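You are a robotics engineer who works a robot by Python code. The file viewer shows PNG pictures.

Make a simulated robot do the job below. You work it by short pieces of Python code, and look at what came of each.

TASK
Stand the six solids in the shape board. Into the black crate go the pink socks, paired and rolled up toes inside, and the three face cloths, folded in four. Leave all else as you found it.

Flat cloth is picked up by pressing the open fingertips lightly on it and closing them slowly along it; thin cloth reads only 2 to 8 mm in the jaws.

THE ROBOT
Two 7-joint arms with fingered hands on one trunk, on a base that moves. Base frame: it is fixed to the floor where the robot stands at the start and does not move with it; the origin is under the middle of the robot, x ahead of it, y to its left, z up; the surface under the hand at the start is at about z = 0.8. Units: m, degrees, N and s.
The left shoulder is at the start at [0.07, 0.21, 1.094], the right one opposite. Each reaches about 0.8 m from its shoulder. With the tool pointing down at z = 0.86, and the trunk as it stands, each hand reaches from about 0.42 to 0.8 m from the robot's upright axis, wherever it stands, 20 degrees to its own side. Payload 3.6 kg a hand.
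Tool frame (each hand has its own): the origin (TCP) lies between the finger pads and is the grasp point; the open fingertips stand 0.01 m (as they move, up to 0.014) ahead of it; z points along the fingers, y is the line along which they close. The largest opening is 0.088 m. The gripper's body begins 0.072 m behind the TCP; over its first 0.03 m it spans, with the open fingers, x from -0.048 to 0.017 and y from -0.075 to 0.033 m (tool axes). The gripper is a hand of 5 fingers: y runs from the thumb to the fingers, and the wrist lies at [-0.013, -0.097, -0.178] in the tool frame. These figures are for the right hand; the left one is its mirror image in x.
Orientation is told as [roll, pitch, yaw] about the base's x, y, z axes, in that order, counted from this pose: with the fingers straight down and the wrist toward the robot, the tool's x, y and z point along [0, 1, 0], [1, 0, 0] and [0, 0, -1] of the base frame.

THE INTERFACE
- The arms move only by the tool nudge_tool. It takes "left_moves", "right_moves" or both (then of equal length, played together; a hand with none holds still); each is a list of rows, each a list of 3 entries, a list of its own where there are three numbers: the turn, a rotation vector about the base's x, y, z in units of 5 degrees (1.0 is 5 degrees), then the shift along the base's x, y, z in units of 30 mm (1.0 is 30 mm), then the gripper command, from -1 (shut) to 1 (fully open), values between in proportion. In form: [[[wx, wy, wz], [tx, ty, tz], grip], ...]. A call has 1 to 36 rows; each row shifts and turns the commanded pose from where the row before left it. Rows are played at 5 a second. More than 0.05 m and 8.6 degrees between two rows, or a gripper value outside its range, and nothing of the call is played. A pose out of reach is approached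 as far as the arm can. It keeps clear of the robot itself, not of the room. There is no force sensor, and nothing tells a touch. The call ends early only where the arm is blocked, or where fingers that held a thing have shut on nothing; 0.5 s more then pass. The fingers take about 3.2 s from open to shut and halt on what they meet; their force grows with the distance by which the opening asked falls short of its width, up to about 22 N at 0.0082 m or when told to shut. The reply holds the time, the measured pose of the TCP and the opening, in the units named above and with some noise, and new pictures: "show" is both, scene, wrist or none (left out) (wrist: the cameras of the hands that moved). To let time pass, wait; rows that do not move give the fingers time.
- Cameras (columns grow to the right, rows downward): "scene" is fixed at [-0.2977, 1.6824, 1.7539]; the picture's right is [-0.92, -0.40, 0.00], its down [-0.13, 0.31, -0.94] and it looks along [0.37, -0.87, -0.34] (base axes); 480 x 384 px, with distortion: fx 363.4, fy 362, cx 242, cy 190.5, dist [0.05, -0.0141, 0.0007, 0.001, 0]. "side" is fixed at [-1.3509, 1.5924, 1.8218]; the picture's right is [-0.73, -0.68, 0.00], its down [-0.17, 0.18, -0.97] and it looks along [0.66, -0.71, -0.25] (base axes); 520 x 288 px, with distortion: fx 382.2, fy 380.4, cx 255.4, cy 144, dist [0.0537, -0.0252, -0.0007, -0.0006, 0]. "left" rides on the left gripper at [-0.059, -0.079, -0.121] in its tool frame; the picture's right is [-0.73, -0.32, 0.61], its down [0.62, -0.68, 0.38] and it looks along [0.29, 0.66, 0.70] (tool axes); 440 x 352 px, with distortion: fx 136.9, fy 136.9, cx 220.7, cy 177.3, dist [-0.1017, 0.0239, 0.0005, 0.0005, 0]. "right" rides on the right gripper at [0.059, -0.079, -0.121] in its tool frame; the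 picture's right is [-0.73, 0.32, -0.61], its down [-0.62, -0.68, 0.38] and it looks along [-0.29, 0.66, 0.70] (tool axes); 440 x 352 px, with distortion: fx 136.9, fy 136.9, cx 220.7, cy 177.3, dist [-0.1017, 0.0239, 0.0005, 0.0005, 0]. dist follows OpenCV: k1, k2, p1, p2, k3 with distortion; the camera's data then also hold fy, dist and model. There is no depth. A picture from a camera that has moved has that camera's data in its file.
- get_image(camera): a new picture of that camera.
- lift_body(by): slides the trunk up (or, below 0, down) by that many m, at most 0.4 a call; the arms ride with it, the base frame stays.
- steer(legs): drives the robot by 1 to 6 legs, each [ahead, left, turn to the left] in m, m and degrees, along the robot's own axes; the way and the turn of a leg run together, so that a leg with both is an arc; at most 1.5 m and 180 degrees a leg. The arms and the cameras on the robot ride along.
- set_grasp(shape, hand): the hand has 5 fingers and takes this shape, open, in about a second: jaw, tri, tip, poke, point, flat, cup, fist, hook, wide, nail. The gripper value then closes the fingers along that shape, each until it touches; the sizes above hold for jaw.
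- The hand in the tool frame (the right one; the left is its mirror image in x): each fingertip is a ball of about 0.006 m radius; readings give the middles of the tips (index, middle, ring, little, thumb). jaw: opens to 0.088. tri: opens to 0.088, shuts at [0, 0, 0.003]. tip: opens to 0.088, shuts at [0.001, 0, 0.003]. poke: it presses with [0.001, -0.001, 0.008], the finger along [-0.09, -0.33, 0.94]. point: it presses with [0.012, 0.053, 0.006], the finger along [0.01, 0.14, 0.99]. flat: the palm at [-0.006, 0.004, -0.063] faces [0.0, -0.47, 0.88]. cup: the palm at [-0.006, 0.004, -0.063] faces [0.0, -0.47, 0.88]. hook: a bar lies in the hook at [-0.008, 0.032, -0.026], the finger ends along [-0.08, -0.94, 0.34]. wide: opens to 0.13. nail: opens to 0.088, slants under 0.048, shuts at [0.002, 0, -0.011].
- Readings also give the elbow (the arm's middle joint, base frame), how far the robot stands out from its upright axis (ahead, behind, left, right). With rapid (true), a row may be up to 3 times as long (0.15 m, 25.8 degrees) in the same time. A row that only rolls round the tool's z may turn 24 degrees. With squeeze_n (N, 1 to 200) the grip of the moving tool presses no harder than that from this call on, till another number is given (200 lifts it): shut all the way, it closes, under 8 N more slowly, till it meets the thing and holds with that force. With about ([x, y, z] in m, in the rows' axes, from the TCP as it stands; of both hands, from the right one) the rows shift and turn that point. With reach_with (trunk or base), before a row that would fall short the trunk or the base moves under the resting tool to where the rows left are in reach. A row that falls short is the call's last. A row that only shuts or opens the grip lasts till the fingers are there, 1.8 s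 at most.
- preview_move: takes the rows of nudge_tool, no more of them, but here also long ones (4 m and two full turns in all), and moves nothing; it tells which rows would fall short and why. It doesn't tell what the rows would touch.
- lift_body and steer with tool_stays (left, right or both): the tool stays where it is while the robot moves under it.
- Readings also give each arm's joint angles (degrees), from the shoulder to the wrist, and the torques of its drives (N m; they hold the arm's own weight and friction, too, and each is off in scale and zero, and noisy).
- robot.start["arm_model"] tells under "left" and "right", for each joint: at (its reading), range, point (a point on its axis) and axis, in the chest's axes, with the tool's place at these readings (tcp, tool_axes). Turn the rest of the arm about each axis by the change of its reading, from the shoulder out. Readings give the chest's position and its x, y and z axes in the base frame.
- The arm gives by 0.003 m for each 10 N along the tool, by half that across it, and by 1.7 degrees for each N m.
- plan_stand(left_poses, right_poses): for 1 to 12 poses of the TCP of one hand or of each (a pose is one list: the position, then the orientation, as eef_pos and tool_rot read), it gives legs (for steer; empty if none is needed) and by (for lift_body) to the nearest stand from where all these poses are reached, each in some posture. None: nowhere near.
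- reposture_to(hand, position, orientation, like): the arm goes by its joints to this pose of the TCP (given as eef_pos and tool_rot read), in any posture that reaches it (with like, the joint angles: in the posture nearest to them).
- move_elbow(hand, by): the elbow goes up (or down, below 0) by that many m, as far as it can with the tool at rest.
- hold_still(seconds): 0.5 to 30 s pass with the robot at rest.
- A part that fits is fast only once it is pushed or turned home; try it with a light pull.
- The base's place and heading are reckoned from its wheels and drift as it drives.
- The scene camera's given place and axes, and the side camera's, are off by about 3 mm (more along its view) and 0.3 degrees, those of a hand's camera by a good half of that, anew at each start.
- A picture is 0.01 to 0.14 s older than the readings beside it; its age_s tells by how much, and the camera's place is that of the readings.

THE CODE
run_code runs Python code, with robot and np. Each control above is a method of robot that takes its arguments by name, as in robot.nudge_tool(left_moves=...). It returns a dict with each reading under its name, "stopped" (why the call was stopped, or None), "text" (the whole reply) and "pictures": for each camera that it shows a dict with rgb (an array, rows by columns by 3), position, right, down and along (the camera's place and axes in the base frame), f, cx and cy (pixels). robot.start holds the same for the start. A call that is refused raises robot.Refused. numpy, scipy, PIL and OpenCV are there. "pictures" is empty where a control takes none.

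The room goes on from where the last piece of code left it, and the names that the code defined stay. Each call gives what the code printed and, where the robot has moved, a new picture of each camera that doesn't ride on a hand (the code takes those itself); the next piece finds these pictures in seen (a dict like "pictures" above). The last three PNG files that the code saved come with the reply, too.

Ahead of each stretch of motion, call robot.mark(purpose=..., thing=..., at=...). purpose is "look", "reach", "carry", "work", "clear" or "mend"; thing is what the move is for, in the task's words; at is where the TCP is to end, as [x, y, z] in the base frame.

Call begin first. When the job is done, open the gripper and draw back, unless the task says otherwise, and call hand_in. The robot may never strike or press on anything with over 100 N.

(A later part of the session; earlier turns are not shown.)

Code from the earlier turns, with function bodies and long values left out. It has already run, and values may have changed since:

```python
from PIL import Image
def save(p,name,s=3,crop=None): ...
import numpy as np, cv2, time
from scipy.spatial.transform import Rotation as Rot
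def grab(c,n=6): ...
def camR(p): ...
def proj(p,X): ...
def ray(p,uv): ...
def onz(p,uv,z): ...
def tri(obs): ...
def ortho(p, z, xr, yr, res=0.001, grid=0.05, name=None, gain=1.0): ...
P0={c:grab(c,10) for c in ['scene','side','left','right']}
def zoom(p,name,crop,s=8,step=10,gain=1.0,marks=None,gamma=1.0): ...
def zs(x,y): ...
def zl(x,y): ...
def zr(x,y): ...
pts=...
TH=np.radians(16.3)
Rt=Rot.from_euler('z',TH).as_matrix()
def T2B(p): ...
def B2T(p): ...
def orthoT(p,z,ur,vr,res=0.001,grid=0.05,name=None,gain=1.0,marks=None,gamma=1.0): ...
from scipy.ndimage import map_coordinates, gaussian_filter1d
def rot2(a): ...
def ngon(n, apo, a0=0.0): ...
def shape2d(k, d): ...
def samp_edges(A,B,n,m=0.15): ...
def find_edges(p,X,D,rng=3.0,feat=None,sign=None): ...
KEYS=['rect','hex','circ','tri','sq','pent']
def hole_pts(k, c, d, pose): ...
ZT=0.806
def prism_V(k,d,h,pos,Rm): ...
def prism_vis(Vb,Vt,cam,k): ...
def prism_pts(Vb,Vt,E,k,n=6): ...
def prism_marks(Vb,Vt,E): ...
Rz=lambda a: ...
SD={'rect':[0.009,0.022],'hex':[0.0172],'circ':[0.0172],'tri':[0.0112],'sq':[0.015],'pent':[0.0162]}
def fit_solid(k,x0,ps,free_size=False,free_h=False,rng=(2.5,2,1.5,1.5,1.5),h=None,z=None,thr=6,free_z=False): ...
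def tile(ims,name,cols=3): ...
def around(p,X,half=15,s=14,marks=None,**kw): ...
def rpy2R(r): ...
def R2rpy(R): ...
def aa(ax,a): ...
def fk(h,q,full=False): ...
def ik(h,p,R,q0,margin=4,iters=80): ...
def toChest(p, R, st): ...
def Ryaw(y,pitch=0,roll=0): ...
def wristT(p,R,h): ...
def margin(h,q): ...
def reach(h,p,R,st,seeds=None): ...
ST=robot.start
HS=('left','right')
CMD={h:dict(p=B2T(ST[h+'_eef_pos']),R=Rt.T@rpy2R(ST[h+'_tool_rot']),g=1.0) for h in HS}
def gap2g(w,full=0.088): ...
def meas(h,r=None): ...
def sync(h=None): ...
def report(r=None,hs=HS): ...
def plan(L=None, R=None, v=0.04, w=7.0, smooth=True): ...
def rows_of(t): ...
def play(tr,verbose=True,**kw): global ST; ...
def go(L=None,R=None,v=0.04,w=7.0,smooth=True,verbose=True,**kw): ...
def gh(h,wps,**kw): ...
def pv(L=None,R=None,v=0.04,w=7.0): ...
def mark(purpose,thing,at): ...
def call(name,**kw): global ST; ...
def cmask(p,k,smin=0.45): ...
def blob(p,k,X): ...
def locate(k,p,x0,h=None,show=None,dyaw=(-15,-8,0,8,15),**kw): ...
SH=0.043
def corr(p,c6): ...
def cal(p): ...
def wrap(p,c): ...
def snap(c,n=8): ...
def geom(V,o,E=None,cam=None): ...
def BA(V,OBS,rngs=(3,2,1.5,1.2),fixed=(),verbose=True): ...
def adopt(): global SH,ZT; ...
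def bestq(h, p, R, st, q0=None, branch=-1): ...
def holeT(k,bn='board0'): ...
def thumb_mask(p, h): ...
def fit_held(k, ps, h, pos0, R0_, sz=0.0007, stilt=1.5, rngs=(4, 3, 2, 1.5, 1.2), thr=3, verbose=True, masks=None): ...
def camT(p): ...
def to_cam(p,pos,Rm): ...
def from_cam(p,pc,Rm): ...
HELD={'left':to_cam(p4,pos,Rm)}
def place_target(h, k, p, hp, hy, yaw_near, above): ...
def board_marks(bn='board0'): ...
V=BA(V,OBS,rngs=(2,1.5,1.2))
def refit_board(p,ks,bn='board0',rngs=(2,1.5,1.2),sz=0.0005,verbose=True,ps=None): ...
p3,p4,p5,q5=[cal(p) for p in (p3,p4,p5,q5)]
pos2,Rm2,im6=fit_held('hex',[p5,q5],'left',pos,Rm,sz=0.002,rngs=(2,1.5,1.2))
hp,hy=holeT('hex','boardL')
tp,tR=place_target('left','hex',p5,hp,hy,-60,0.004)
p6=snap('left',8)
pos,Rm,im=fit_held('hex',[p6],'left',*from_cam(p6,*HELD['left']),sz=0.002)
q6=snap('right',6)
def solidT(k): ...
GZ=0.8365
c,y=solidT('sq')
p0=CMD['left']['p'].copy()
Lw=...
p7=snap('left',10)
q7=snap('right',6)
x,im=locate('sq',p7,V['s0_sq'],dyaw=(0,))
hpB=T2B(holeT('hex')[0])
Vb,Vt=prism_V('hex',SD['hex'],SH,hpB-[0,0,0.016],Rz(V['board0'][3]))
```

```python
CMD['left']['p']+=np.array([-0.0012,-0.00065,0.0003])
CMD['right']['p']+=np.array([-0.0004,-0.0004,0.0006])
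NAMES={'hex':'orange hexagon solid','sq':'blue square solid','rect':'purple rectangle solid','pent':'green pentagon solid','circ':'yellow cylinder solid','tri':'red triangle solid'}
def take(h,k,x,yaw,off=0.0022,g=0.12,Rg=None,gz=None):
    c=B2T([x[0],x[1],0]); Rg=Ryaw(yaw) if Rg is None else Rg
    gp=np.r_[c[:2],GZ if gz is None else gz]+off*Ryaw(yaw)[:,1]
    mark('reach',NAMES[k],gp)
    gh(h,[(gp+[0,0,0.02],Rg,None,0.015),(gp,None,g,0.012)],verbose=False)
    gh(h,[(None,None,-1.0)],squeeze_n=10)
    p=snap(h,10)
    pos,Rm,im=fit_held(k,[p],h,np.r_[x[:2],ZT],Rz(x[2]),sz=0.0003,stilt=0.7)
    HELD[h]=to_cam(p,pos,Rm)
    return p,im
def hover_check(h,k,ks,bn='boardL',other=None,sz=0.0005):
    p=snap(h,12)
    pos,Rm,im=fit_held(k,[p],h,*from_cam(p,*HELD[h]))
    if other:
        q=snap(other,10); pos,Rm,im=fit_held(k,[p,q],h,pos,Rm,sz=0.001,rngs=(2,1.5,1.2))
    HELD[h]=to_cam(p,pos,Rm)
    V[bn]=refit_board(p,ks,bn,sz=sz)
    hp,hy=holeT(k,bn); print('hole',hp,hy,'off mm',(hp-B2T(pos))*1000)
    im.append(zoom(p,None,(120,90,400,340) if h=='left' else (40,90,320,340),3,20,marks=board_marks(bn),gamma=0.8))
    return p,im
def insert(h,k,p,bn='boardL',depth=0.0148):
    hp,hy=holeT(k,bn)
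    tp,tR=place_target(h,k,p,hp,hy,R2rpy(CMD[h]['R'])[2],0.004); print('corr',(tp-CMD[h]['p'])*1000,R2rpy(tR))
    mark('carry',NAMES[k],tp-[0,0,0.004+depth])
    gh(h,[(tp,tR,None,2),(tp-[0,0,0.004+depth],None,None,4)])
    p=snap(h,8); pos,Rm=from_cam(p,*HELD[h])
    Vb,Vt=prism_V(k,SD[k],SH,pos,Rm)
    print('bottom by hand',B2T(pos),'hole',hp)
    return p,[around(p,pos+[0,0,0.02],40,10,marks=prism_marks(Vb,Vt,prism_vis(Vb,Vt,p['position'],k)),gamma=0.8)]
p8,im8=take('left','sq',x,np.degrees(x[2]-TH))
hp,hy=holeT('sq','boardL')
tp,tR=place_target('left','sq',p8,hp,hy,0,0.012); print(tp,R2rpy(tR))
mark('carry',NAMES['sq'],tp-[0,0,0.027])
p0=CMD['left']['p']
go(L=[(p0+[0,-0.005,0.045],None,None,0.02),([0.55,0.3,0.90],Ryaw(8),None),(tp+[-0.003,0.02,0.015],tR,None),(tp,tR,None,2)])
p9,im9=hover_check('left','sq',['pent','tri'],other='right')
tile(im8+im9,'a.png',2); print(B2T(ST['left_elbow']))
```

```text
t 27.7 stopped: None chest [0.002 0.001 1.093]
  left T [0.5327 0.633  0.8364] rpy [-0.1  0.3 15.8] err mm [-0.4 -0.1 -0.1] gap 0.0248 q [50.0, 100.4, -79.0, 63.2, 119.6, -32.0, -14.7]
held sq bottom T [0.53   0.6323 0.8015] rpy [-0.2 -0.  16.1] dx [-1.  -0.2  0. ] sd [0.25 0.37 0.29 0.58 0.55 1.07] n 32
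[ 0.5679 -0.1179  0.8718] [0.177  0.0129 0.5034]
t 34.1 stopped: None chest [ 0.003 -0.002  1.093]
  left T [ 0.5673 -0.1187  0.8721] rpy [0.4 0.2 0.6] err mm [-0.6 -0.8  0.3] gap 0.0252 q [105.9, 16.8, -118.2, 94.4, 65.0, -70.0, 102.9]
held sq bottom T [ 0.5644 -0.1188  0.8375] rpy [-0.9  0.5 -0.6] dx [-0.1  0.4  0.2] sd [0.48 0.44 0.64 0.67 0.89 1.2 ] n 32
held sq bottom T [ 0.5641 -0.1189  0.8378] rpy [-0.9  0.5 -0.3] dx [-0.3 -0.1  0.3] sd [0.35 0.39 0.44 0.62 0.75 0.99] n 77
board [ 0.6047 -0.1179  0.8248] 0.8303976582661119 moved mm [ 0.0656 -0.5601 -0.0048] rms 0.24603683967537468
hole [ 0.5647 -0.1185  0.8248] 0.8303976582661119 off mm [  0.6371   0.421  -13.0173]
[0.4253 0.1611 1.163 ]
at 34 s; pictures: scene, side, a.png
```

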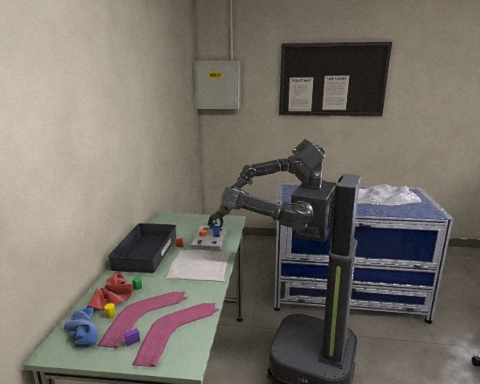

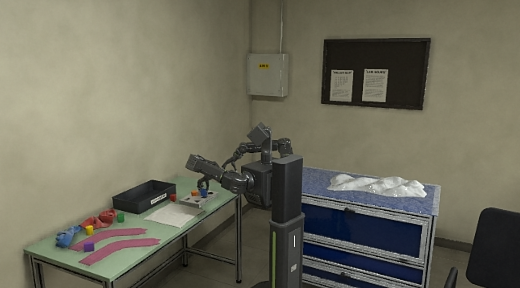

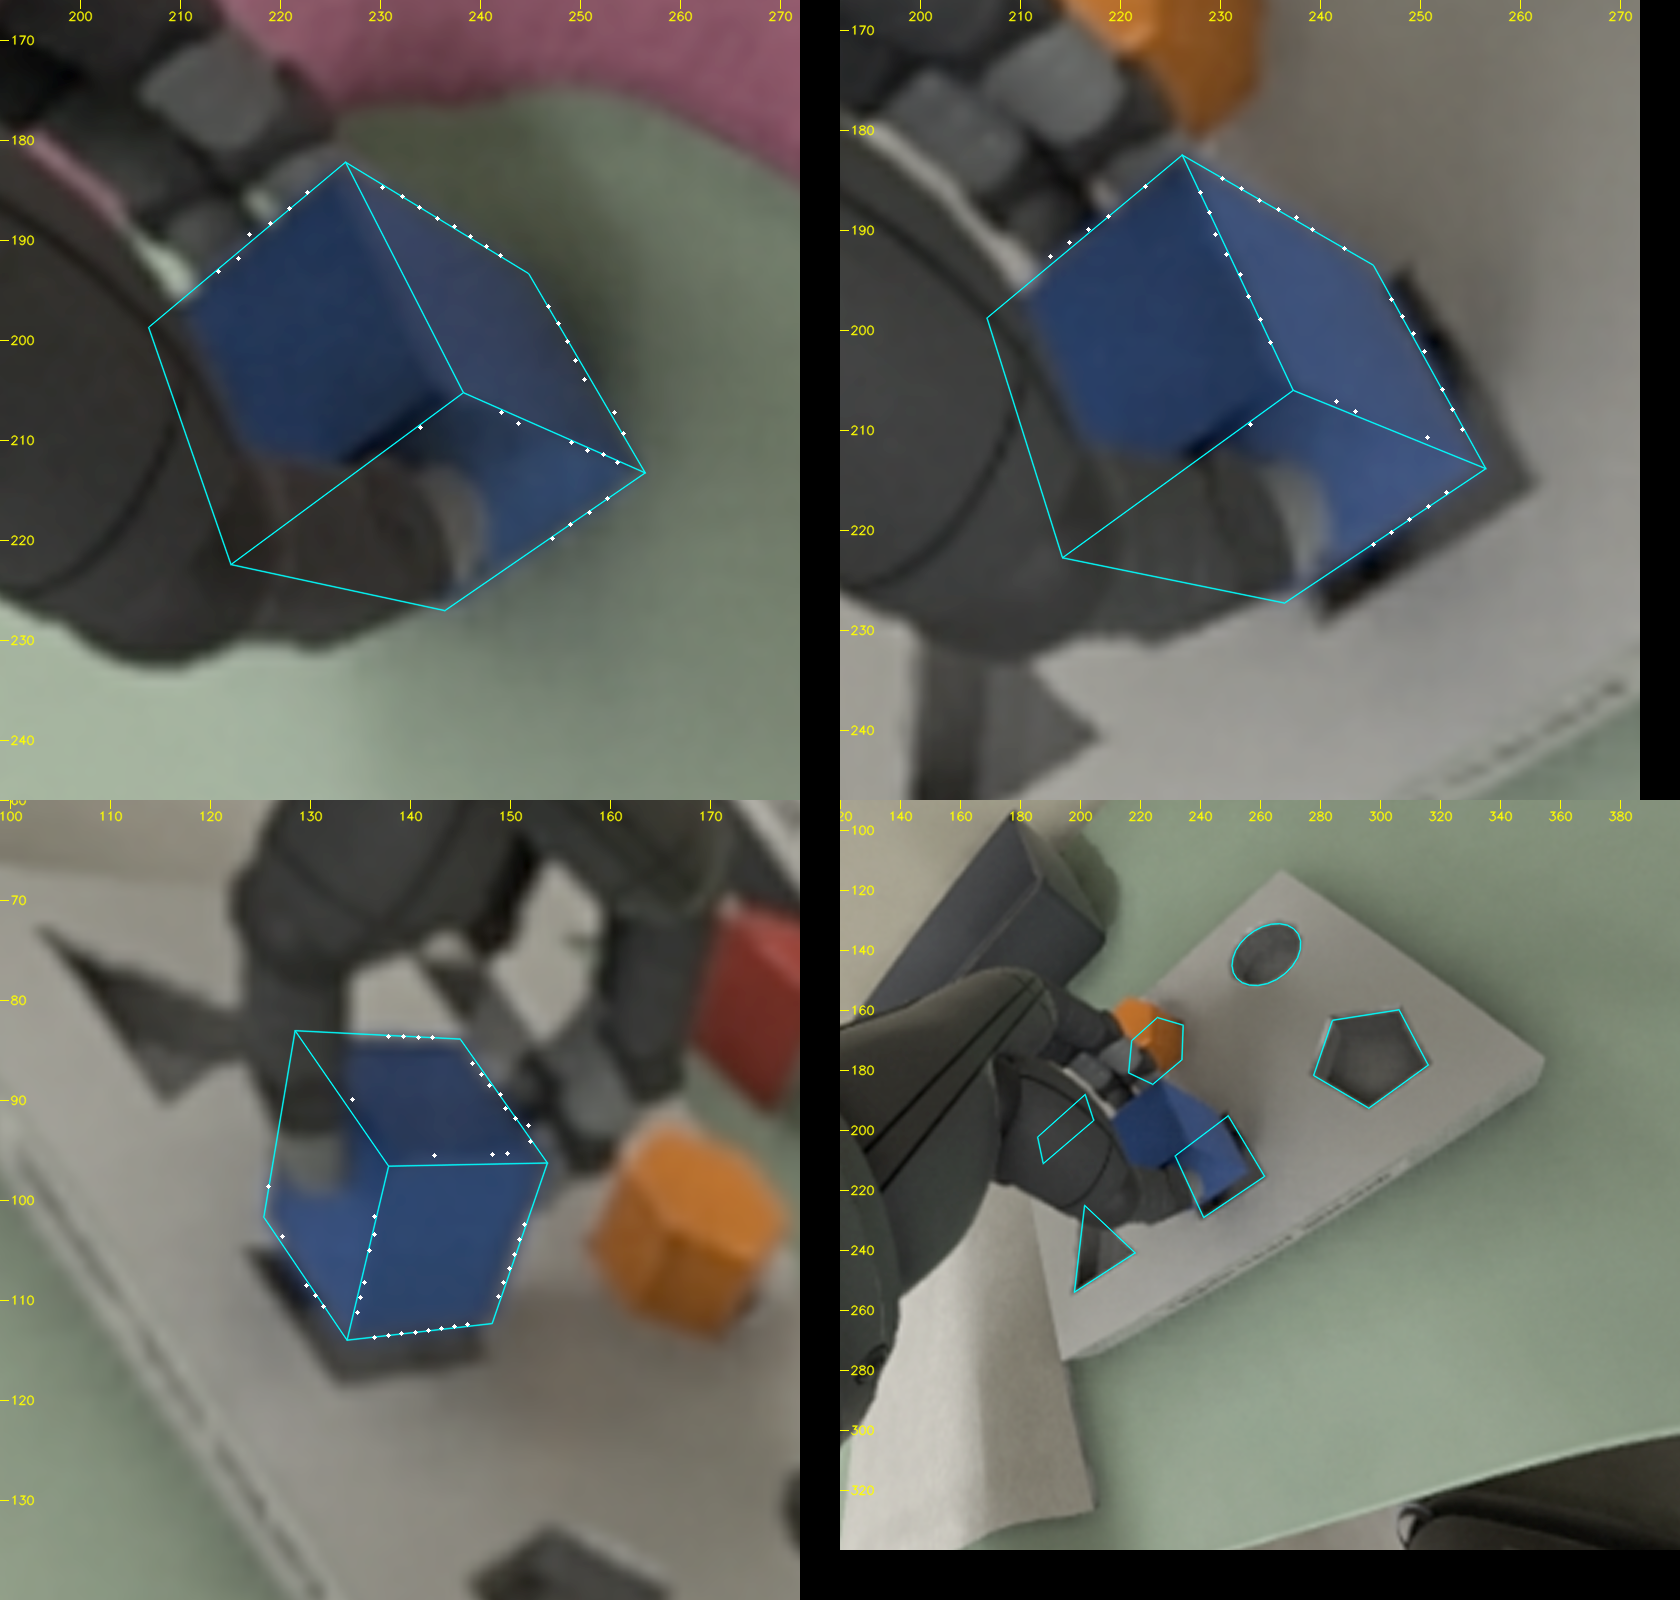

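```python
p10,im=insert('left','sq',p9)
q10=snap('right',8)
S,Lc,Rc=[cal(P0[c]) for c in ('scene','left','right')]
for k in ('crate top near right','crate top far right','crate bot near left'):
    o=[(cal(P0[c]),uv) for c,(_,uv) in zip(('scene','left','right'),pts[k])]
    X,e=tri(o); print(k,B2T(X),e)
X,e=tri([(S,zs(828,352)),(Rc,(87.5,43.5))]); print('top near left',B2T(X),e)
X,e=tri([(S,zs(461,326)),(Rc,(130.5,29))]); print('top far left',B2T(X),e)
tp,tR=meas('left')
mk=[np.array([T2B(tp+tR@[0.0,y,z]) for z in (0,-0.03,-0.06,-0.09)]) for y in (0.03,0.04,0.05)]
tile(im+[around(q10,T2B(tp+[0,0,0.04]),50,8,marks=mk,gamma=0.6)],'a.png',2)
```

```text
corr [ 0.3274 -0.0912 -8.9901] [ 1.1188 -0.5221  1.5803]
t 36.1 stopped: None chest [ 0.003 -0.002  1.093]
  left T [ 0.5677 -0.1182  0.8445] rpy [ 1.1 -0.6  1.5] err mm [-0.5 -0.2  0.5] gap 0.0252 q [102.8, 15.3, -119.6, 93.2, 61.4, -70.1, 105.9]
bottom by hand [ 0.5648 -0.1179  0.8101] hole [ 0.5647 -0.1185  0.8248]
crate top near right [ 0.7982 -0.1176  0.8808] [array([-0.2, -0.3]), array([ 0.1, -0.1]), array([-0.4,  0.3])]
crate top far right [ 1.0178 -0.1186  0.8778] [array([-0., -0.]), array([-0.2, -0.1]), array([-0.1,  0.2])]
crate bot near left [0.7963 0.2576 0.8039] [array([-0.2, -0.1]), array([0.7, 0. ]), array([-0.6, -0.8])]
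top near left [0.7922 0.2574 0.8805] [array([-0.7, -0.9]), array([-1.3,  1.8])]
top far left [1.0099 0.2632 0.8802] [array([0.2, 0.4]), array([ 0.4, -0.6])]
at 36 s; pictures: scene, side, a.png
```

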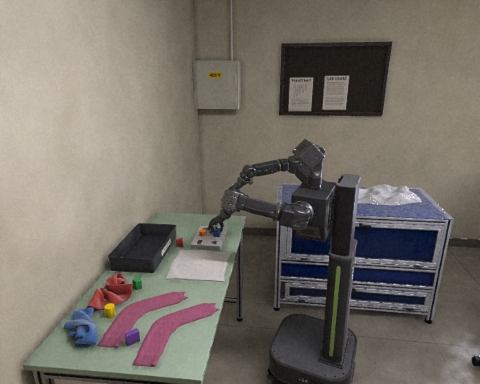

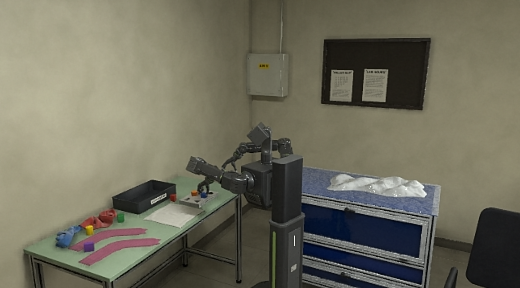

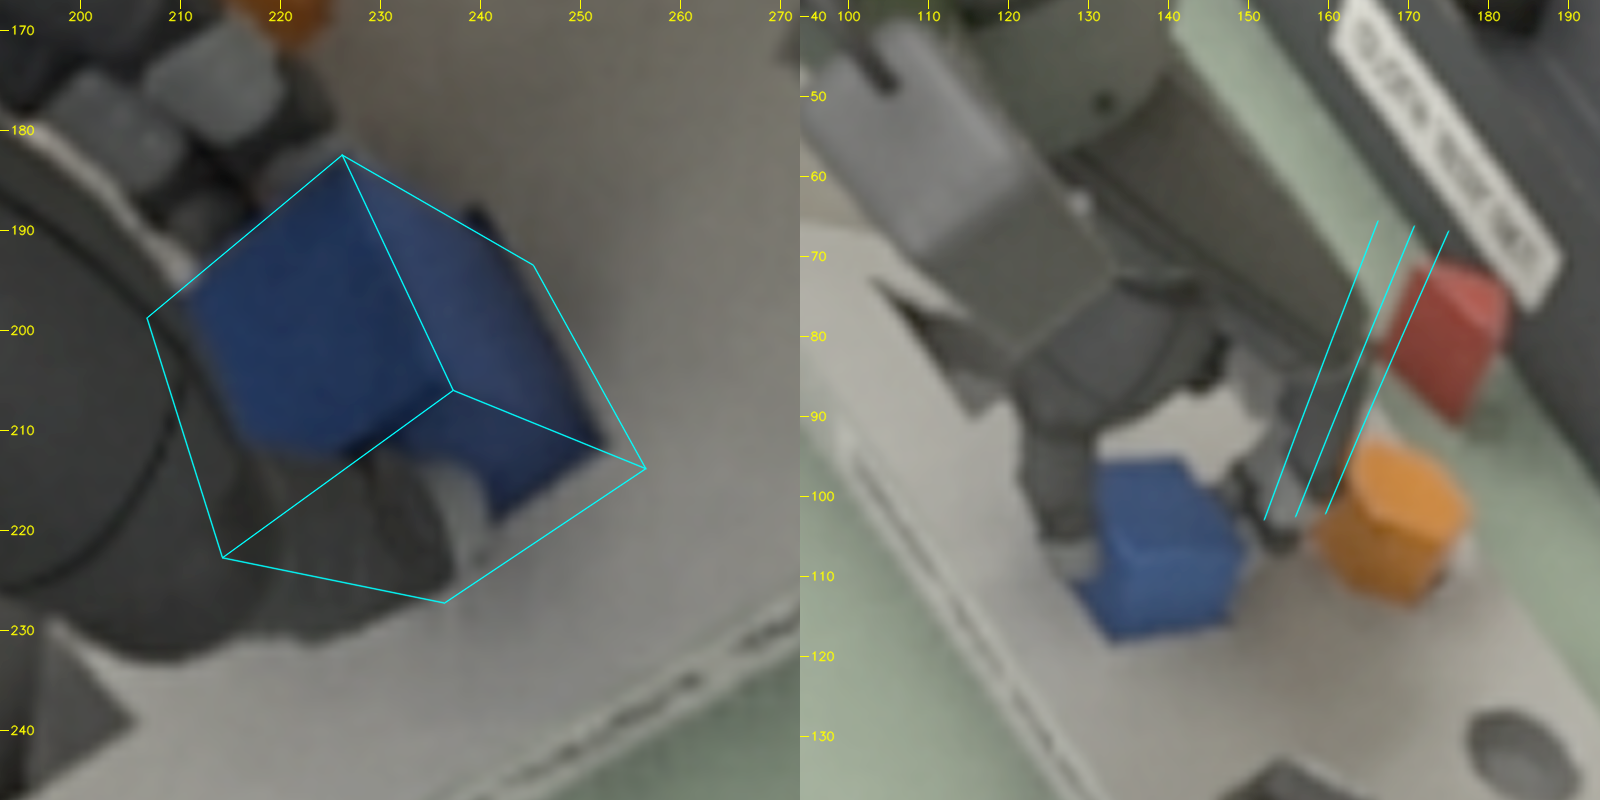

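```python
print('cabinet foot',B2T(onz(S,(276.5,309),0)),B2T(onz(S,(430,321),0)))
tasks=[('tri',[0.746,-0.018],-99.5),('triP',[0.564,-0.038],-119),('rect',[0.71,0.697],-47),('rectP',[0.643,-0.036],0),('pent',[0.824,0.377],24),('pent',[0.824,0.377],-48),('pentP',[0.565,-0.197],-71),('circ',[0.857,0.569],0),('circP',[0.645,-0.196],-55)]
for st in [(0.19,0.15,-16.3,1.094),(0.19,0.15,-16.3,1.17),(0.22,0.17,-16.3,1.17),(0.20,0.15,-8,1.14),(0.2,0.17,-24,1.17)]:
    print(st,[(n,int(bestq('left',[*p,0.85],Ryaw(y),st)[0])) for n,p,y in tasks])
```

```text
cabinet foot [ 0.2203 -0.5883  0.    ] [-0.8572 -0.6054 -0.    ]
(0.19, 0.15, -16.3, 1.094) [('tri', 25), ('triP', 25), ('rect', 11), ('rectP', 15), ('pent', 16), ('pent', 25), ('pentP', 16), ('circ', 25), ('circP', 15)]
(0.19, 0.15, -16.3, 1.17) [('tri', 25), ('triP', 25), ('rect', 8), ('rectP', 15), ('pent', 15), ('pent', 29), ('pentP', 16), ('circ', 36), ('circP', 13)]
(0.22, 0.17, -16.3, 1.17) [('tri', 25), ('triP', 25), ('rect', 15), ('rectP', 9), ('pent', 15), ('pent', 33), ('pentP', 11), ('circ', 41), ('circP', 8)]
(0.2, 0.15, -8, 1.14) [('tri', 25), ('triP', 25), ('rect', 15), ('rectP', 8), ('pent', 17), ('pent', 25), ('pentP', 5), ('circ', 25), ('circP', -99)]
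(0.2, 0.17, -24, 1.17) [('tri', 25), ('triP', 25), ('rect', 15), ('rectP', 9), ('pent', 15), ('pent', 44), ('pentP', 22), ('circ', 53), ('circP', 20)]
at 36 s; pictures: none, as the robot has not moved
```

```python
def standT(r=None):
    r=r or ST; x,y,hd=r['robot x, y, heading']; p=B2T([x,y,0]); return np.array([p[0],p[1],hd-np.degrees(TH)])
def before(p,R,s0,s1):
    # pose to hold at stand s0 so that it rides to (p,R) at stand s1
    d=Rz(np.radians(s0[2]-s1[2])); return d@(np.array(p,float)-[s1[0],s1[1],0])+[s0[0],s0[1],0],d@R
def leg(s0,s1):
    th=np.radians(s1[2]-s0[2]); d=rot2(-np.radians(s0[2])-th/2)@(np.array(s1[:2])-s0[:2])
    if abs(th)>1e-6: d=d*(th/2)/np.sin(th/2)
    return [float(d[0]),float(d[1]),float(np.degrees(th))]
def drive(s1,**kw):
    r=call('steer',legs=[leg(standT(),s1)],**kw); sync(); print('stand',standT(),r['stopped']); report(); return r
s0=np.array([0,0,-16.3]); sA=np.array([0.195,0.16,-20.])
c,y=solidT('tri')
pl,Rl=before([c[0]-0.005,c[1],0.915],Ryaw(y-120),s0,sA)
pr,Rr=before([0.54,-0.39,0.96],Ryaw(-15),s0,sA)
print(pl,R2rpy(Rl),pr,R2rpy(Rr))
p0=CMD['left']['p'].copy()
Lw=[(p0+[-0.002,0,0.04],None,None,0.02),(pl,Rl,0.25)]; Rw=[None,(pr,Rr,None)]
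pv(L=Lw,R=Rw);
```

```text
[ 0.5562 -0.1423  0.915 ] [  0.       0.     -95.8226] [ 0.3798 -0.5266  0.96  ] [  0.    0.  -11.3]
17 rows: every row is in reach
left fingertips at the last pose, as now bent (base frame): [[0.57, 0.001, 0.912], [0.583, 0.003, 0.912], [0.594, 0.027, 0.97], [0.603, 0.028, 0.974], [0.569, 0.04, 0.912]]
right fingertips at the last pose, as now bent (base frame): [[0.56, -0.39, 0.958], [0.562, -0.404, 0.957], [0.563, -0.418, 0.96], [0.562, -0.431, 0.976], [0.462, -0.404, 0.959]]
at 36 s; pictures: scene, side
```

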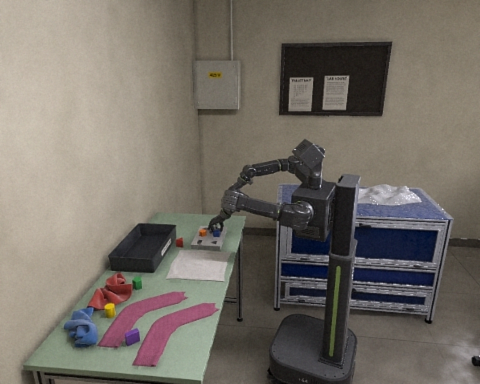

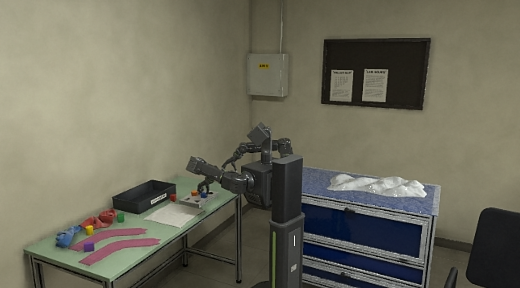

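```python
mark('clear',NAMES['sq'],p0+[0,0,0.04])
go(L=[(None,None,-0.05)],verbose=False)
mark('reach',NAMES['tri'],[c[0],c[1],GZ])
go(L=Lw,R=Rw,w=8)
drive(sA)
p11=snap('left',10); q11=snap('right',10); s11=snap('scene',6)
zoom(p11,'a.png',(0,0,440,352),3,20,marks=board_marks(),gamma=0.8)
zoom(q11,'b.png',(0,0,300,280),4,20,marks=board_marks(),gamma=0.8);
```

```text
t 41.8 stopped: None chest [ 0.003 -0.002  1.093]
  left T [ 0.556  -0.1429  0.9158] rpy [  0.    0.2 -96. ] err mm [-0.1 -0.6  0.8] gap 0.0552 q [95.1, 26.4, -97.9, 76.9, 117.0, -54.5, -37.4]
  right T [ 0.3791 -0.527   0.9593] rpy [  0.3  -0.2 -11.2] err mm [-0.6 -0.4 -0.7] gap 0.0876 q [118.1, 82.2, -112.5, 106.5, -97.9, 58.8, -158.1]
stand [  0.1929   0.1505 -20.4   ] None
t 44.0 stopped: None chest [0.198 0.152 1.093]
  left T [ 0.7391 -0.0286  0.9153] rpy [   0.     0.2 -100.1] err mm [0. 0. 0.] gap 0.0556 q [95.1, 26.5, -97.9, 77.1, 117.0, -54.4, -37.3]
  right T [ 0.5349 -0.399   0.9591] rpy [  0.2  -0.1 -15.3] err mm [0. 0. 0.] gap 0.0876 q [118.0, 82.1, -112.5, 106.5, -97.9, 58.9, -158.1]
at 44 s; pictures: scene, side, a.png, b.png
```

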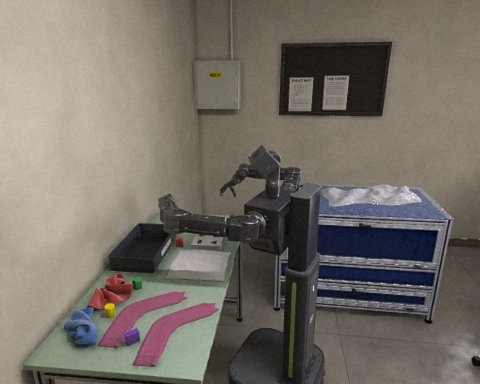

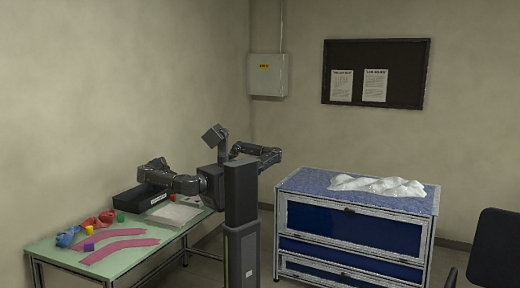

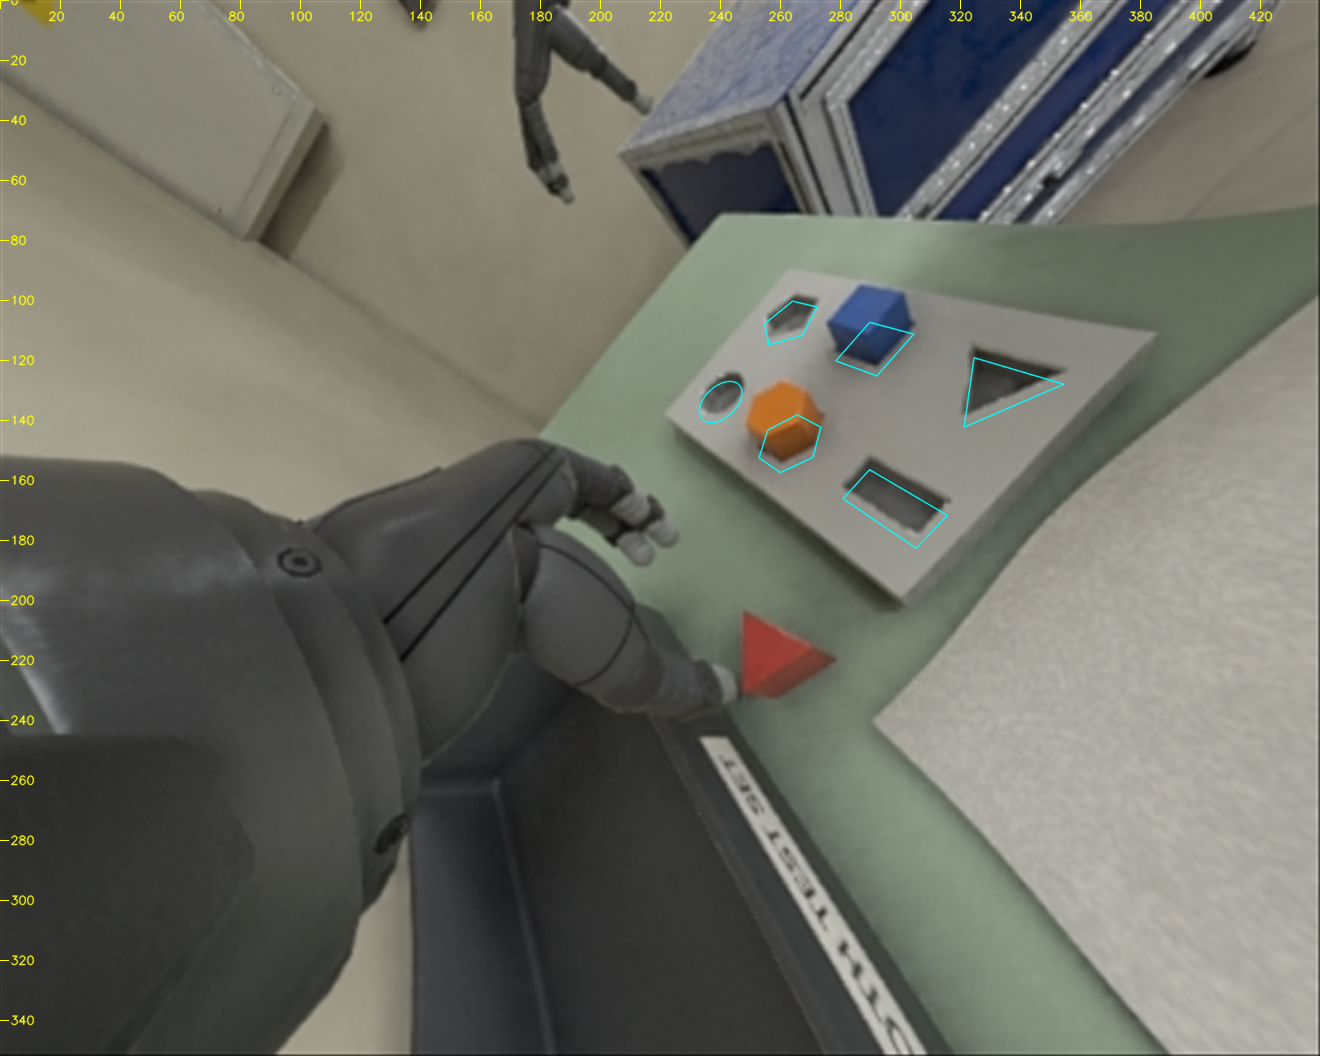

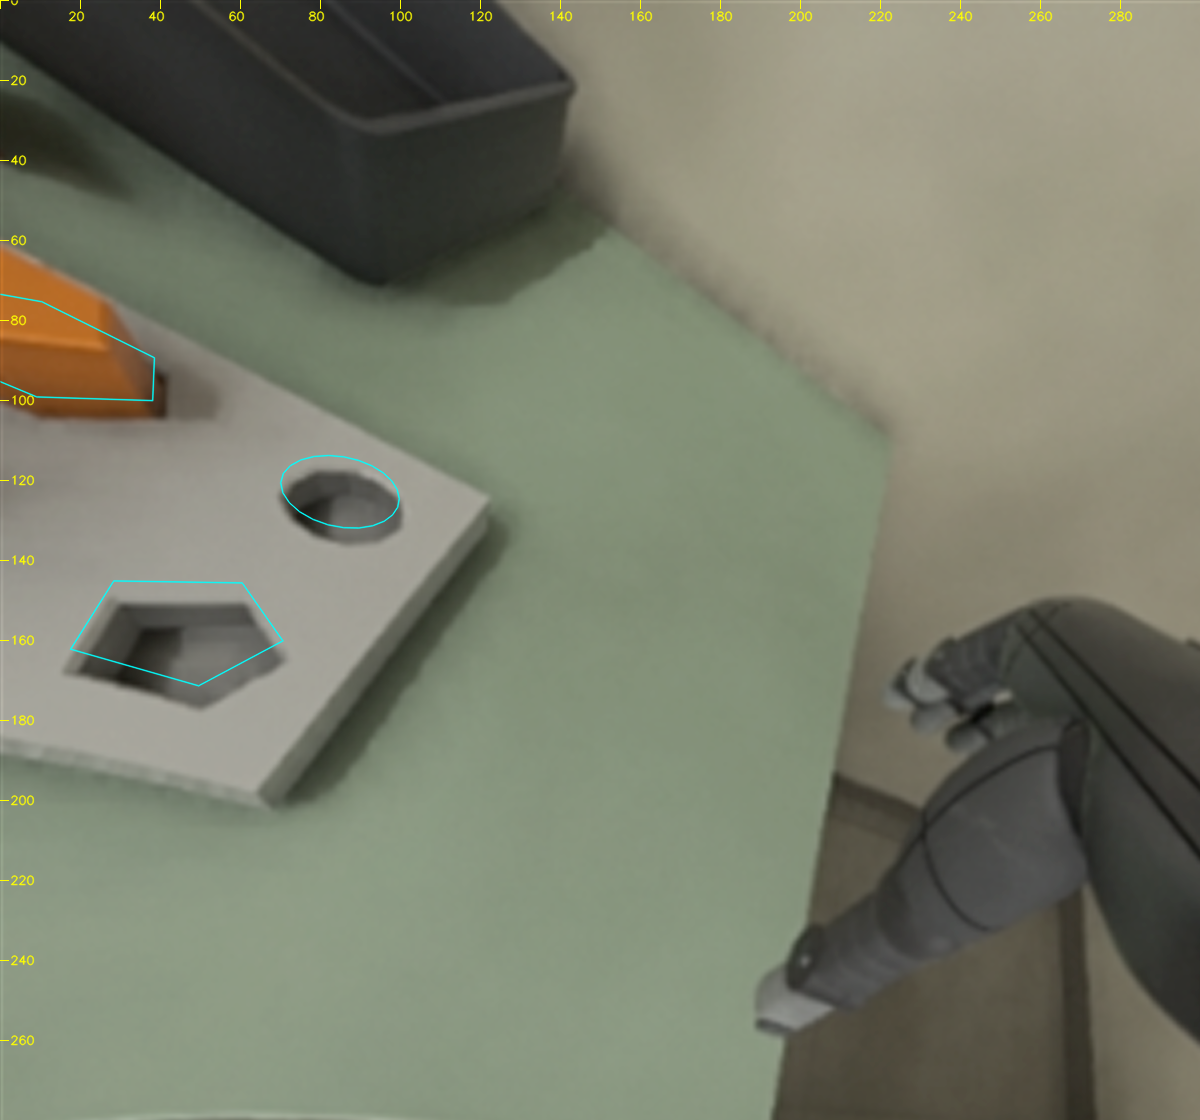

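```python
ODO=[np.eye(3),np.zeros(3)]   # true = R @ told + t (base frame)
def o2w(p): return np.asarray(p,float)@ODO[0].T+ODO[1]
def w2o(p): return (np.asarray(p,float)-ODO[1])@ODO[0]
def odo_pic(raw):
    q=dict(raw); q['position']=o2w(raw['position'])
    for k in ('right','down','along'): q[k]=ODO[0]@raw[k]
    return q
def snap(c,n=8):
    raw=grab(c,n)
    p=wrap(odo_pic(raw) if c in HS else raw,c); p['told']=raw; return p
def redo(p):
    q=wrap(odo_pic(p['told']),p['cam']); q['told']=p['told']; return q
def meas(h,r=None):
    r=r or ST
    return B2T(o2w(r[h+'_eef_pos'])),Rt.T@ODO[0]@rpy2R(r[h+'_tool_rot'])
def odo_yaw(): return np.degrees(np.arctan2(ODO[0][1,0],ODO[0][0,0]))
def standT(r=None):
    r=r or ST; x,y,hd=r['robot x, y, heading']; p=B2T(o2w([x,y,0])); return np.array([p[0],p[1],hd-np.degrees(TH)+odo_yaw()])
def rows_of(t):
    out=[]
    for a,b in zip(t[:-1],t[1:]):
        rv=ODO[0].T@T2B(Rot.from_matrix(b[1]@a[1].T).as_rotvec())
        out.append([[float(x) for x in np.degrees(rv)/5],[float(x) for x in ODO[0].T@T2B(b[0]-a[0])/0.03],float(np.clip(b[2],-1,1))])
    return out
def mark(purpose,thing,at): robot.mark(purpose=purpose,thing=thing,at=[float(x) for x in w2o(T2B(at))])
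def odo_update(dR,dt):
    # dR,dt: correction in the base frame (new = dR@old+dt)
    ODO[1]=dR@ODO[1]+dt; ODO[0]=dR@ODO[0]
    for h in HS:
        CMD[h]['p']=B2T(dR@T2B(CMD[h]['p'])+dt); CMD[h]['R']=dR@CMD[h]['R']
    print('ODO yaw',odo_yaw(),'stand',standT())
def elbowT(h): return B2T(o2w(ST[h+'_elbow']))
for p in (p11,q11): p['told']=p['raw']
V['bt']=V['board0'].copy()
V['bt']=refit_board(None,None,'bt',rngs=(6,5,4,3,2,1.5,1.2),ps=[(p11,['rect','tri','pent','circ']),(q11,['pent','circ'])])
for ps in ([(p11,['rect','tri','pent','circ'])],[(q11,['pent','circ'])]): refit_board(None,None,'bt',ps=ps)
b,b0=V['bt'],V['board0']; dR=Rz(b0[3]-b[3]); dt=np.r_[b0[:2],0]-dR@np.r_[b[:2],0]
odo_update(dR,dt)
p11=redo(p11)
x,im=locate('tri',p11,V['s0_tri'],dyaw=(0,))
tile([im,zoom(p11,None,(200,70,410,280),4,20,marks=board_marks(),gamma=0.8)],'a.png',2)
print(elbowT('left'))
```

```text
board [ 0.5981 -0.1225  0.8245] 0.6936054669184076 moved mm [-6.5237 -5.1168 -0.4038] rms 0.4043042789385034
board [ 0.5982 -0.122   0.8247] 0.6410399560518377 moved mm [0.1028 0.5128 0.2357] rms 0.3986421461869999
board [ 0.5978 -0.1227  0.8247] 0.9324967789052745 moved mm [-0.3281 -0.2436  0.207 ] rms 0.3799305017456472
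ODO yaw 0.19021854909937055 stand [  0.1985   0.1543 -20.2098]
tri T [ 0.7454 -0.017 ] yaw 20.7 [0.0429 0.8015 0.0121] score 0.87
[0.6455 0.3358 1.115 ]
at 44 s; pictures: a.png
```

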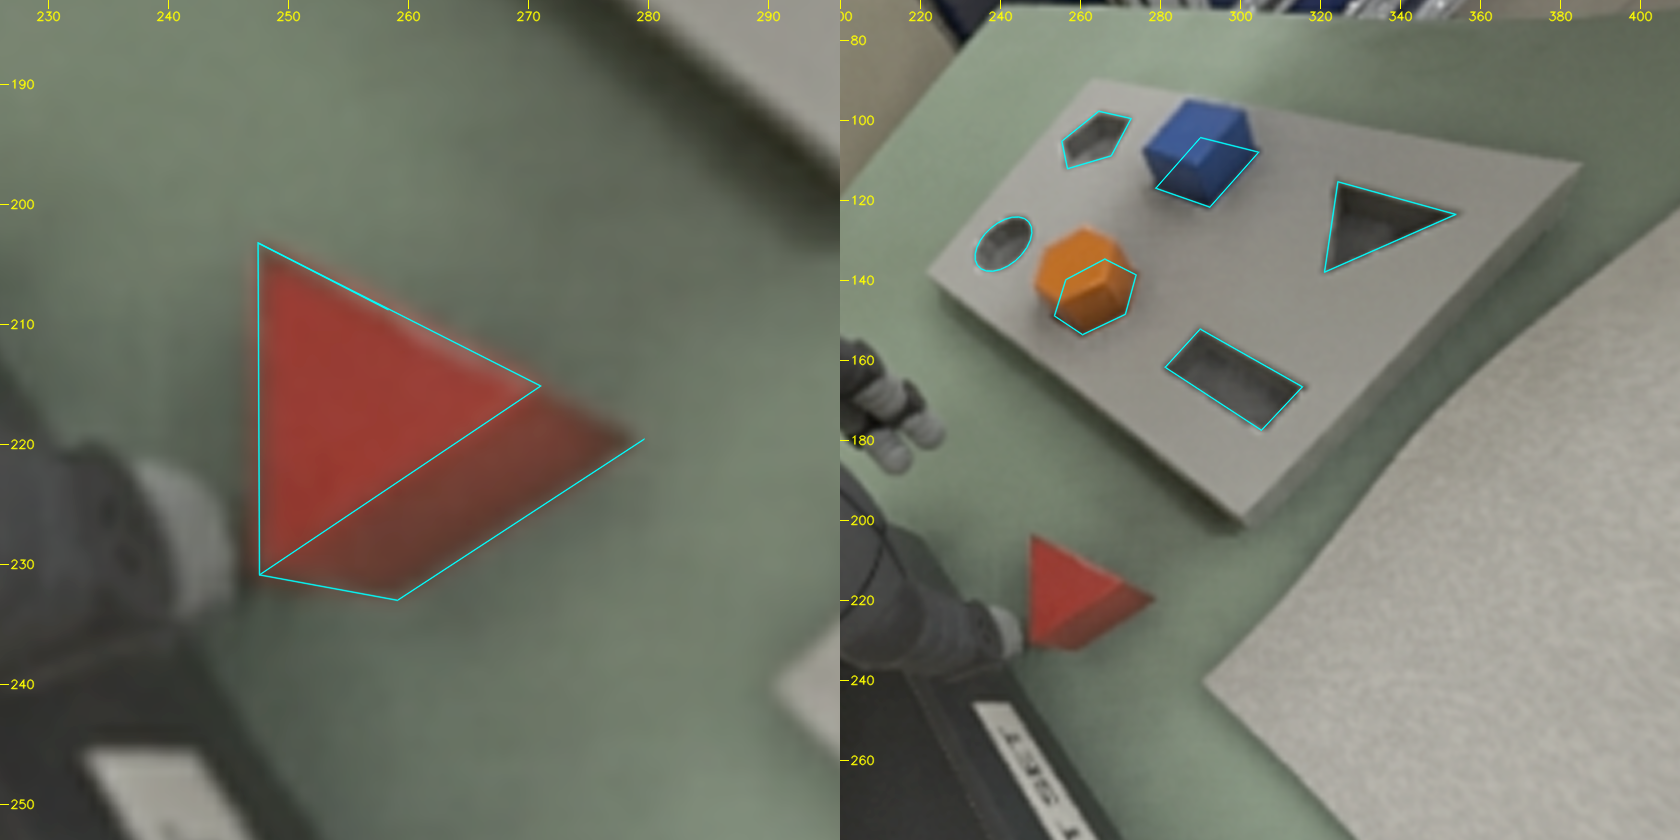

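```python
p12,im=take('left','tri',x,np.degrees(x[2]-TH)-120,off=0.005,g=0.12)
print(ST['left_fingertips'])
tile(im,'a.png',1)
```

```text
t 48.5 stopped: None chest [0.197 0.152 1.095]
  left T [ 0.7437 -0.0223  0.8368] rpy [  0.    0.3 -99.4] err mm [-0.9 -0.4  0.3] gap 0.0192 q [87.1, 25.8, -100.0, 75.6, 113.4, -47.6, -40.1]
held tri bottom T [ 0.7463 -0.0165  0.8015] rpy [-0. -0. 23.] dx [ 0.9  0.5 -0. ] sd [0.51 0.48 0.3  0.65 0.69 1.37] n 8
[[-0.0075, 0.0085, 0.0045], [0.0068, 0.017, 0.0032], [0.0212, -0.0069, -0.0512], [0.0301, -0.0073, -0.0564], [0.0006, -0.0218, 0.002]]
at 49 s; pictures: scene, side, a.png
```

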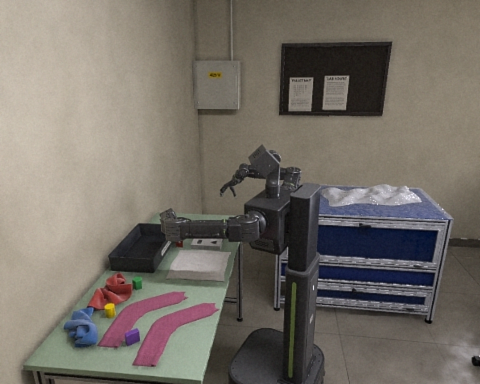

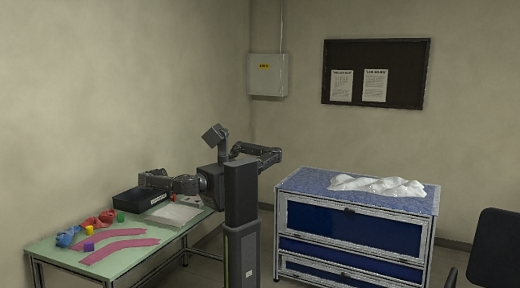

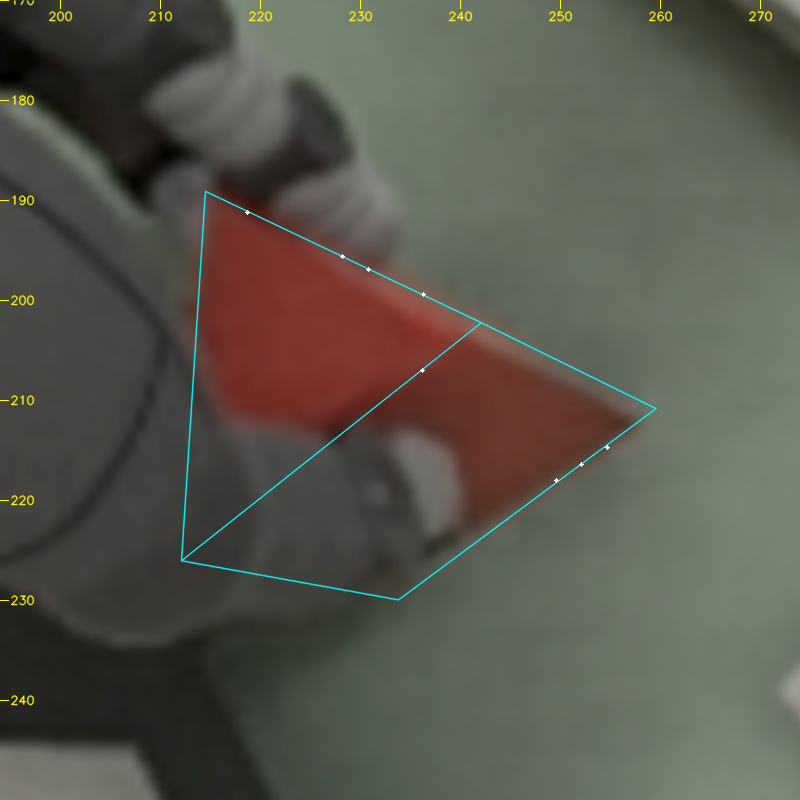

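```python
p12=snap('left',24)
Image.fromarray(around(p12,T2B(meas('left')[0]-[0,0,0.012]),35,14,gain=1.5,gamma=0.8)).save('b.png')
pos,Rm,im=fit_held('tri',[p12],'left',np.r_[x[:2],ZT],Rz(x[2]),sz=0.0003,stilt=1.5,thr=1.5,rngs=(5,4,3,2,1.5,1.2))
tile(im,'a.png',1)
```

```text
held tri bottom T [ 0.7463 -0.0166  0.8015] rpy [-0.2 -0.2 22.1] dx [ 0.7  0.4 -0. ] sd [0.94 0.66 0.3  1.11 1.36 2.03] n 10
at 49 s; pictures: b.png, a.png
```

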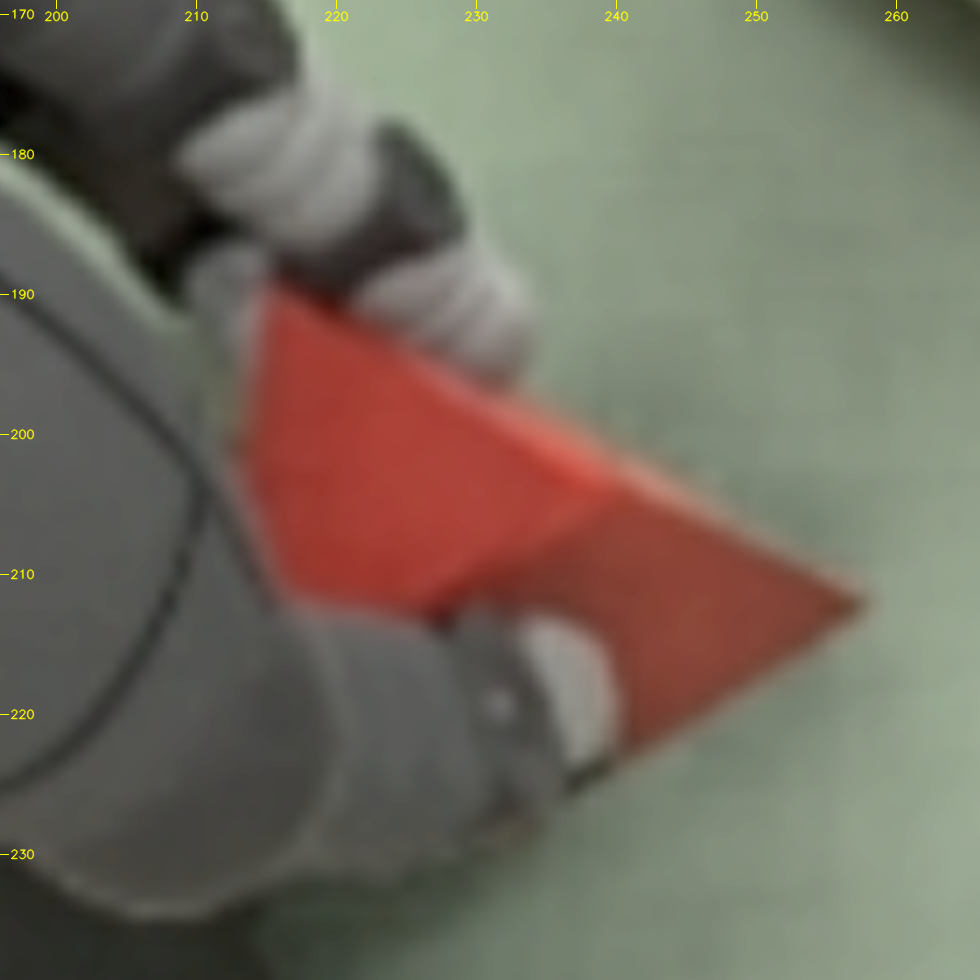

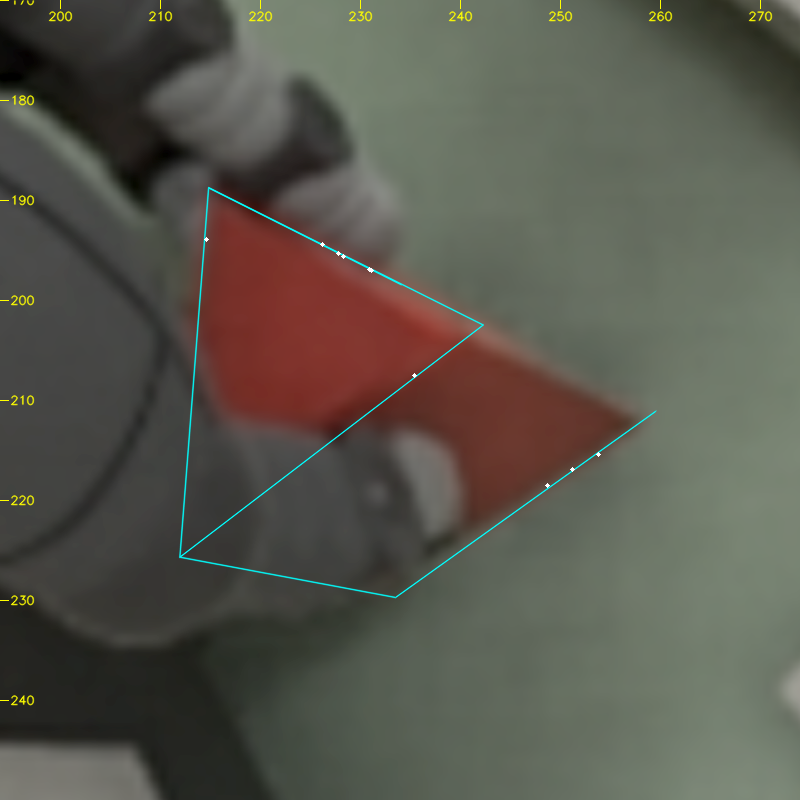

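```python
def find_edges(p,X,D,rng=3.0,feat=None,sign=None):
    uv=proj(p,X); t=proj(p,X+D*1e-4)-uv; t/=np.linalg.norm(t,axis=1,keepdims=True)+1e-12
    n=np.stack([-t[:,1],t[:,0]],-1)
    s=np.arange(-rng-2.5,rng+2.501,0.25)
    im=p['f32'] if feat is None else feat
    if im.ndim==2: im=im[...,None]
    prof=0
    for o in (-0.7,0,0.7):
        q=uv[:,None]+n[:,None]*s[None,:,None]+t[:,None]*o
        prof=prof+np.stack([map_coordinates(im[...,c],[q[...,1],q[...,0]],order=1,mode='nearest') for c in range(im.shape[2])],-1)/3
    g=gaussian_filter1d(prof,2.5,axis=1,order=1)*4
    G=np.linalg.norm(g,axis=-1)
    lm=np.zeros_like(G,bool); lm[:,1:-1]=(G[:,1:-1]>=G[:,:-2])&(G[:,1:-1]>G[:,2:])
    G2=G*lm*(np.abs(s)<=rng)*np.exp(-0.5*(s/(1.5*rng))**2)
    i=np.clip(np.argmax(G2,1),1,len(s)-2); r=np.arange(len(i))
    a,b,c=G[r,i-1],G[r,i],G[r,i+1]
    den=a-2*b+c; ok=(den<0)&(G2[r,i]>0)
    off=s[i]+0.25*np.where(ok,0.5*(a-c)/np.where(ok,den,1),0)
    H,W=im.shape[:2]
    ok&=(uv[:,0]>2)&(uv[:,0]<W-3)&(uv[:,1]>2)&(uv[:,1]<H-3)
    return uv+n*np.where(ok,off,0)[:,None],n,b*ok
pos,Rm,im=fit_held('tri',[p12],'left',np.r_[x[:2],ZT],Rz(x[2]),sz=0.0003,stilt=1.5,thr=2,rngs=(5,4,3,2,1.5,1.2))
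pos2,Rm2,im2=fit_held('tri',[p12],'left',np.r_[x[:2],ZT],Rz(x[2]-0.1),sz=0.0003,stilt=1.5,thr=2,rngs=(5,4,3,2,1.5,1.2))
tile(im+im2,'a.png',2)
```

```text
held tri bottom T [ 0.7464 -0.0167  0.8015] rpy [-0.2 -0.5 22. ] dx [ 0.7  0.3 -0. ] sd [0.73 0.61 0.3  1.05 1.29 1.55] n 18
held tri bottom T [ 0.7464 -0.0168  0.8015] rpy [-0.3 -0.1 22.2] dx [ 0.9  0.4 -0. ] sd [0.77 0.56 0.3  1.06 1.17 1.58] n 21
at 49 s; pictures: a.png
```

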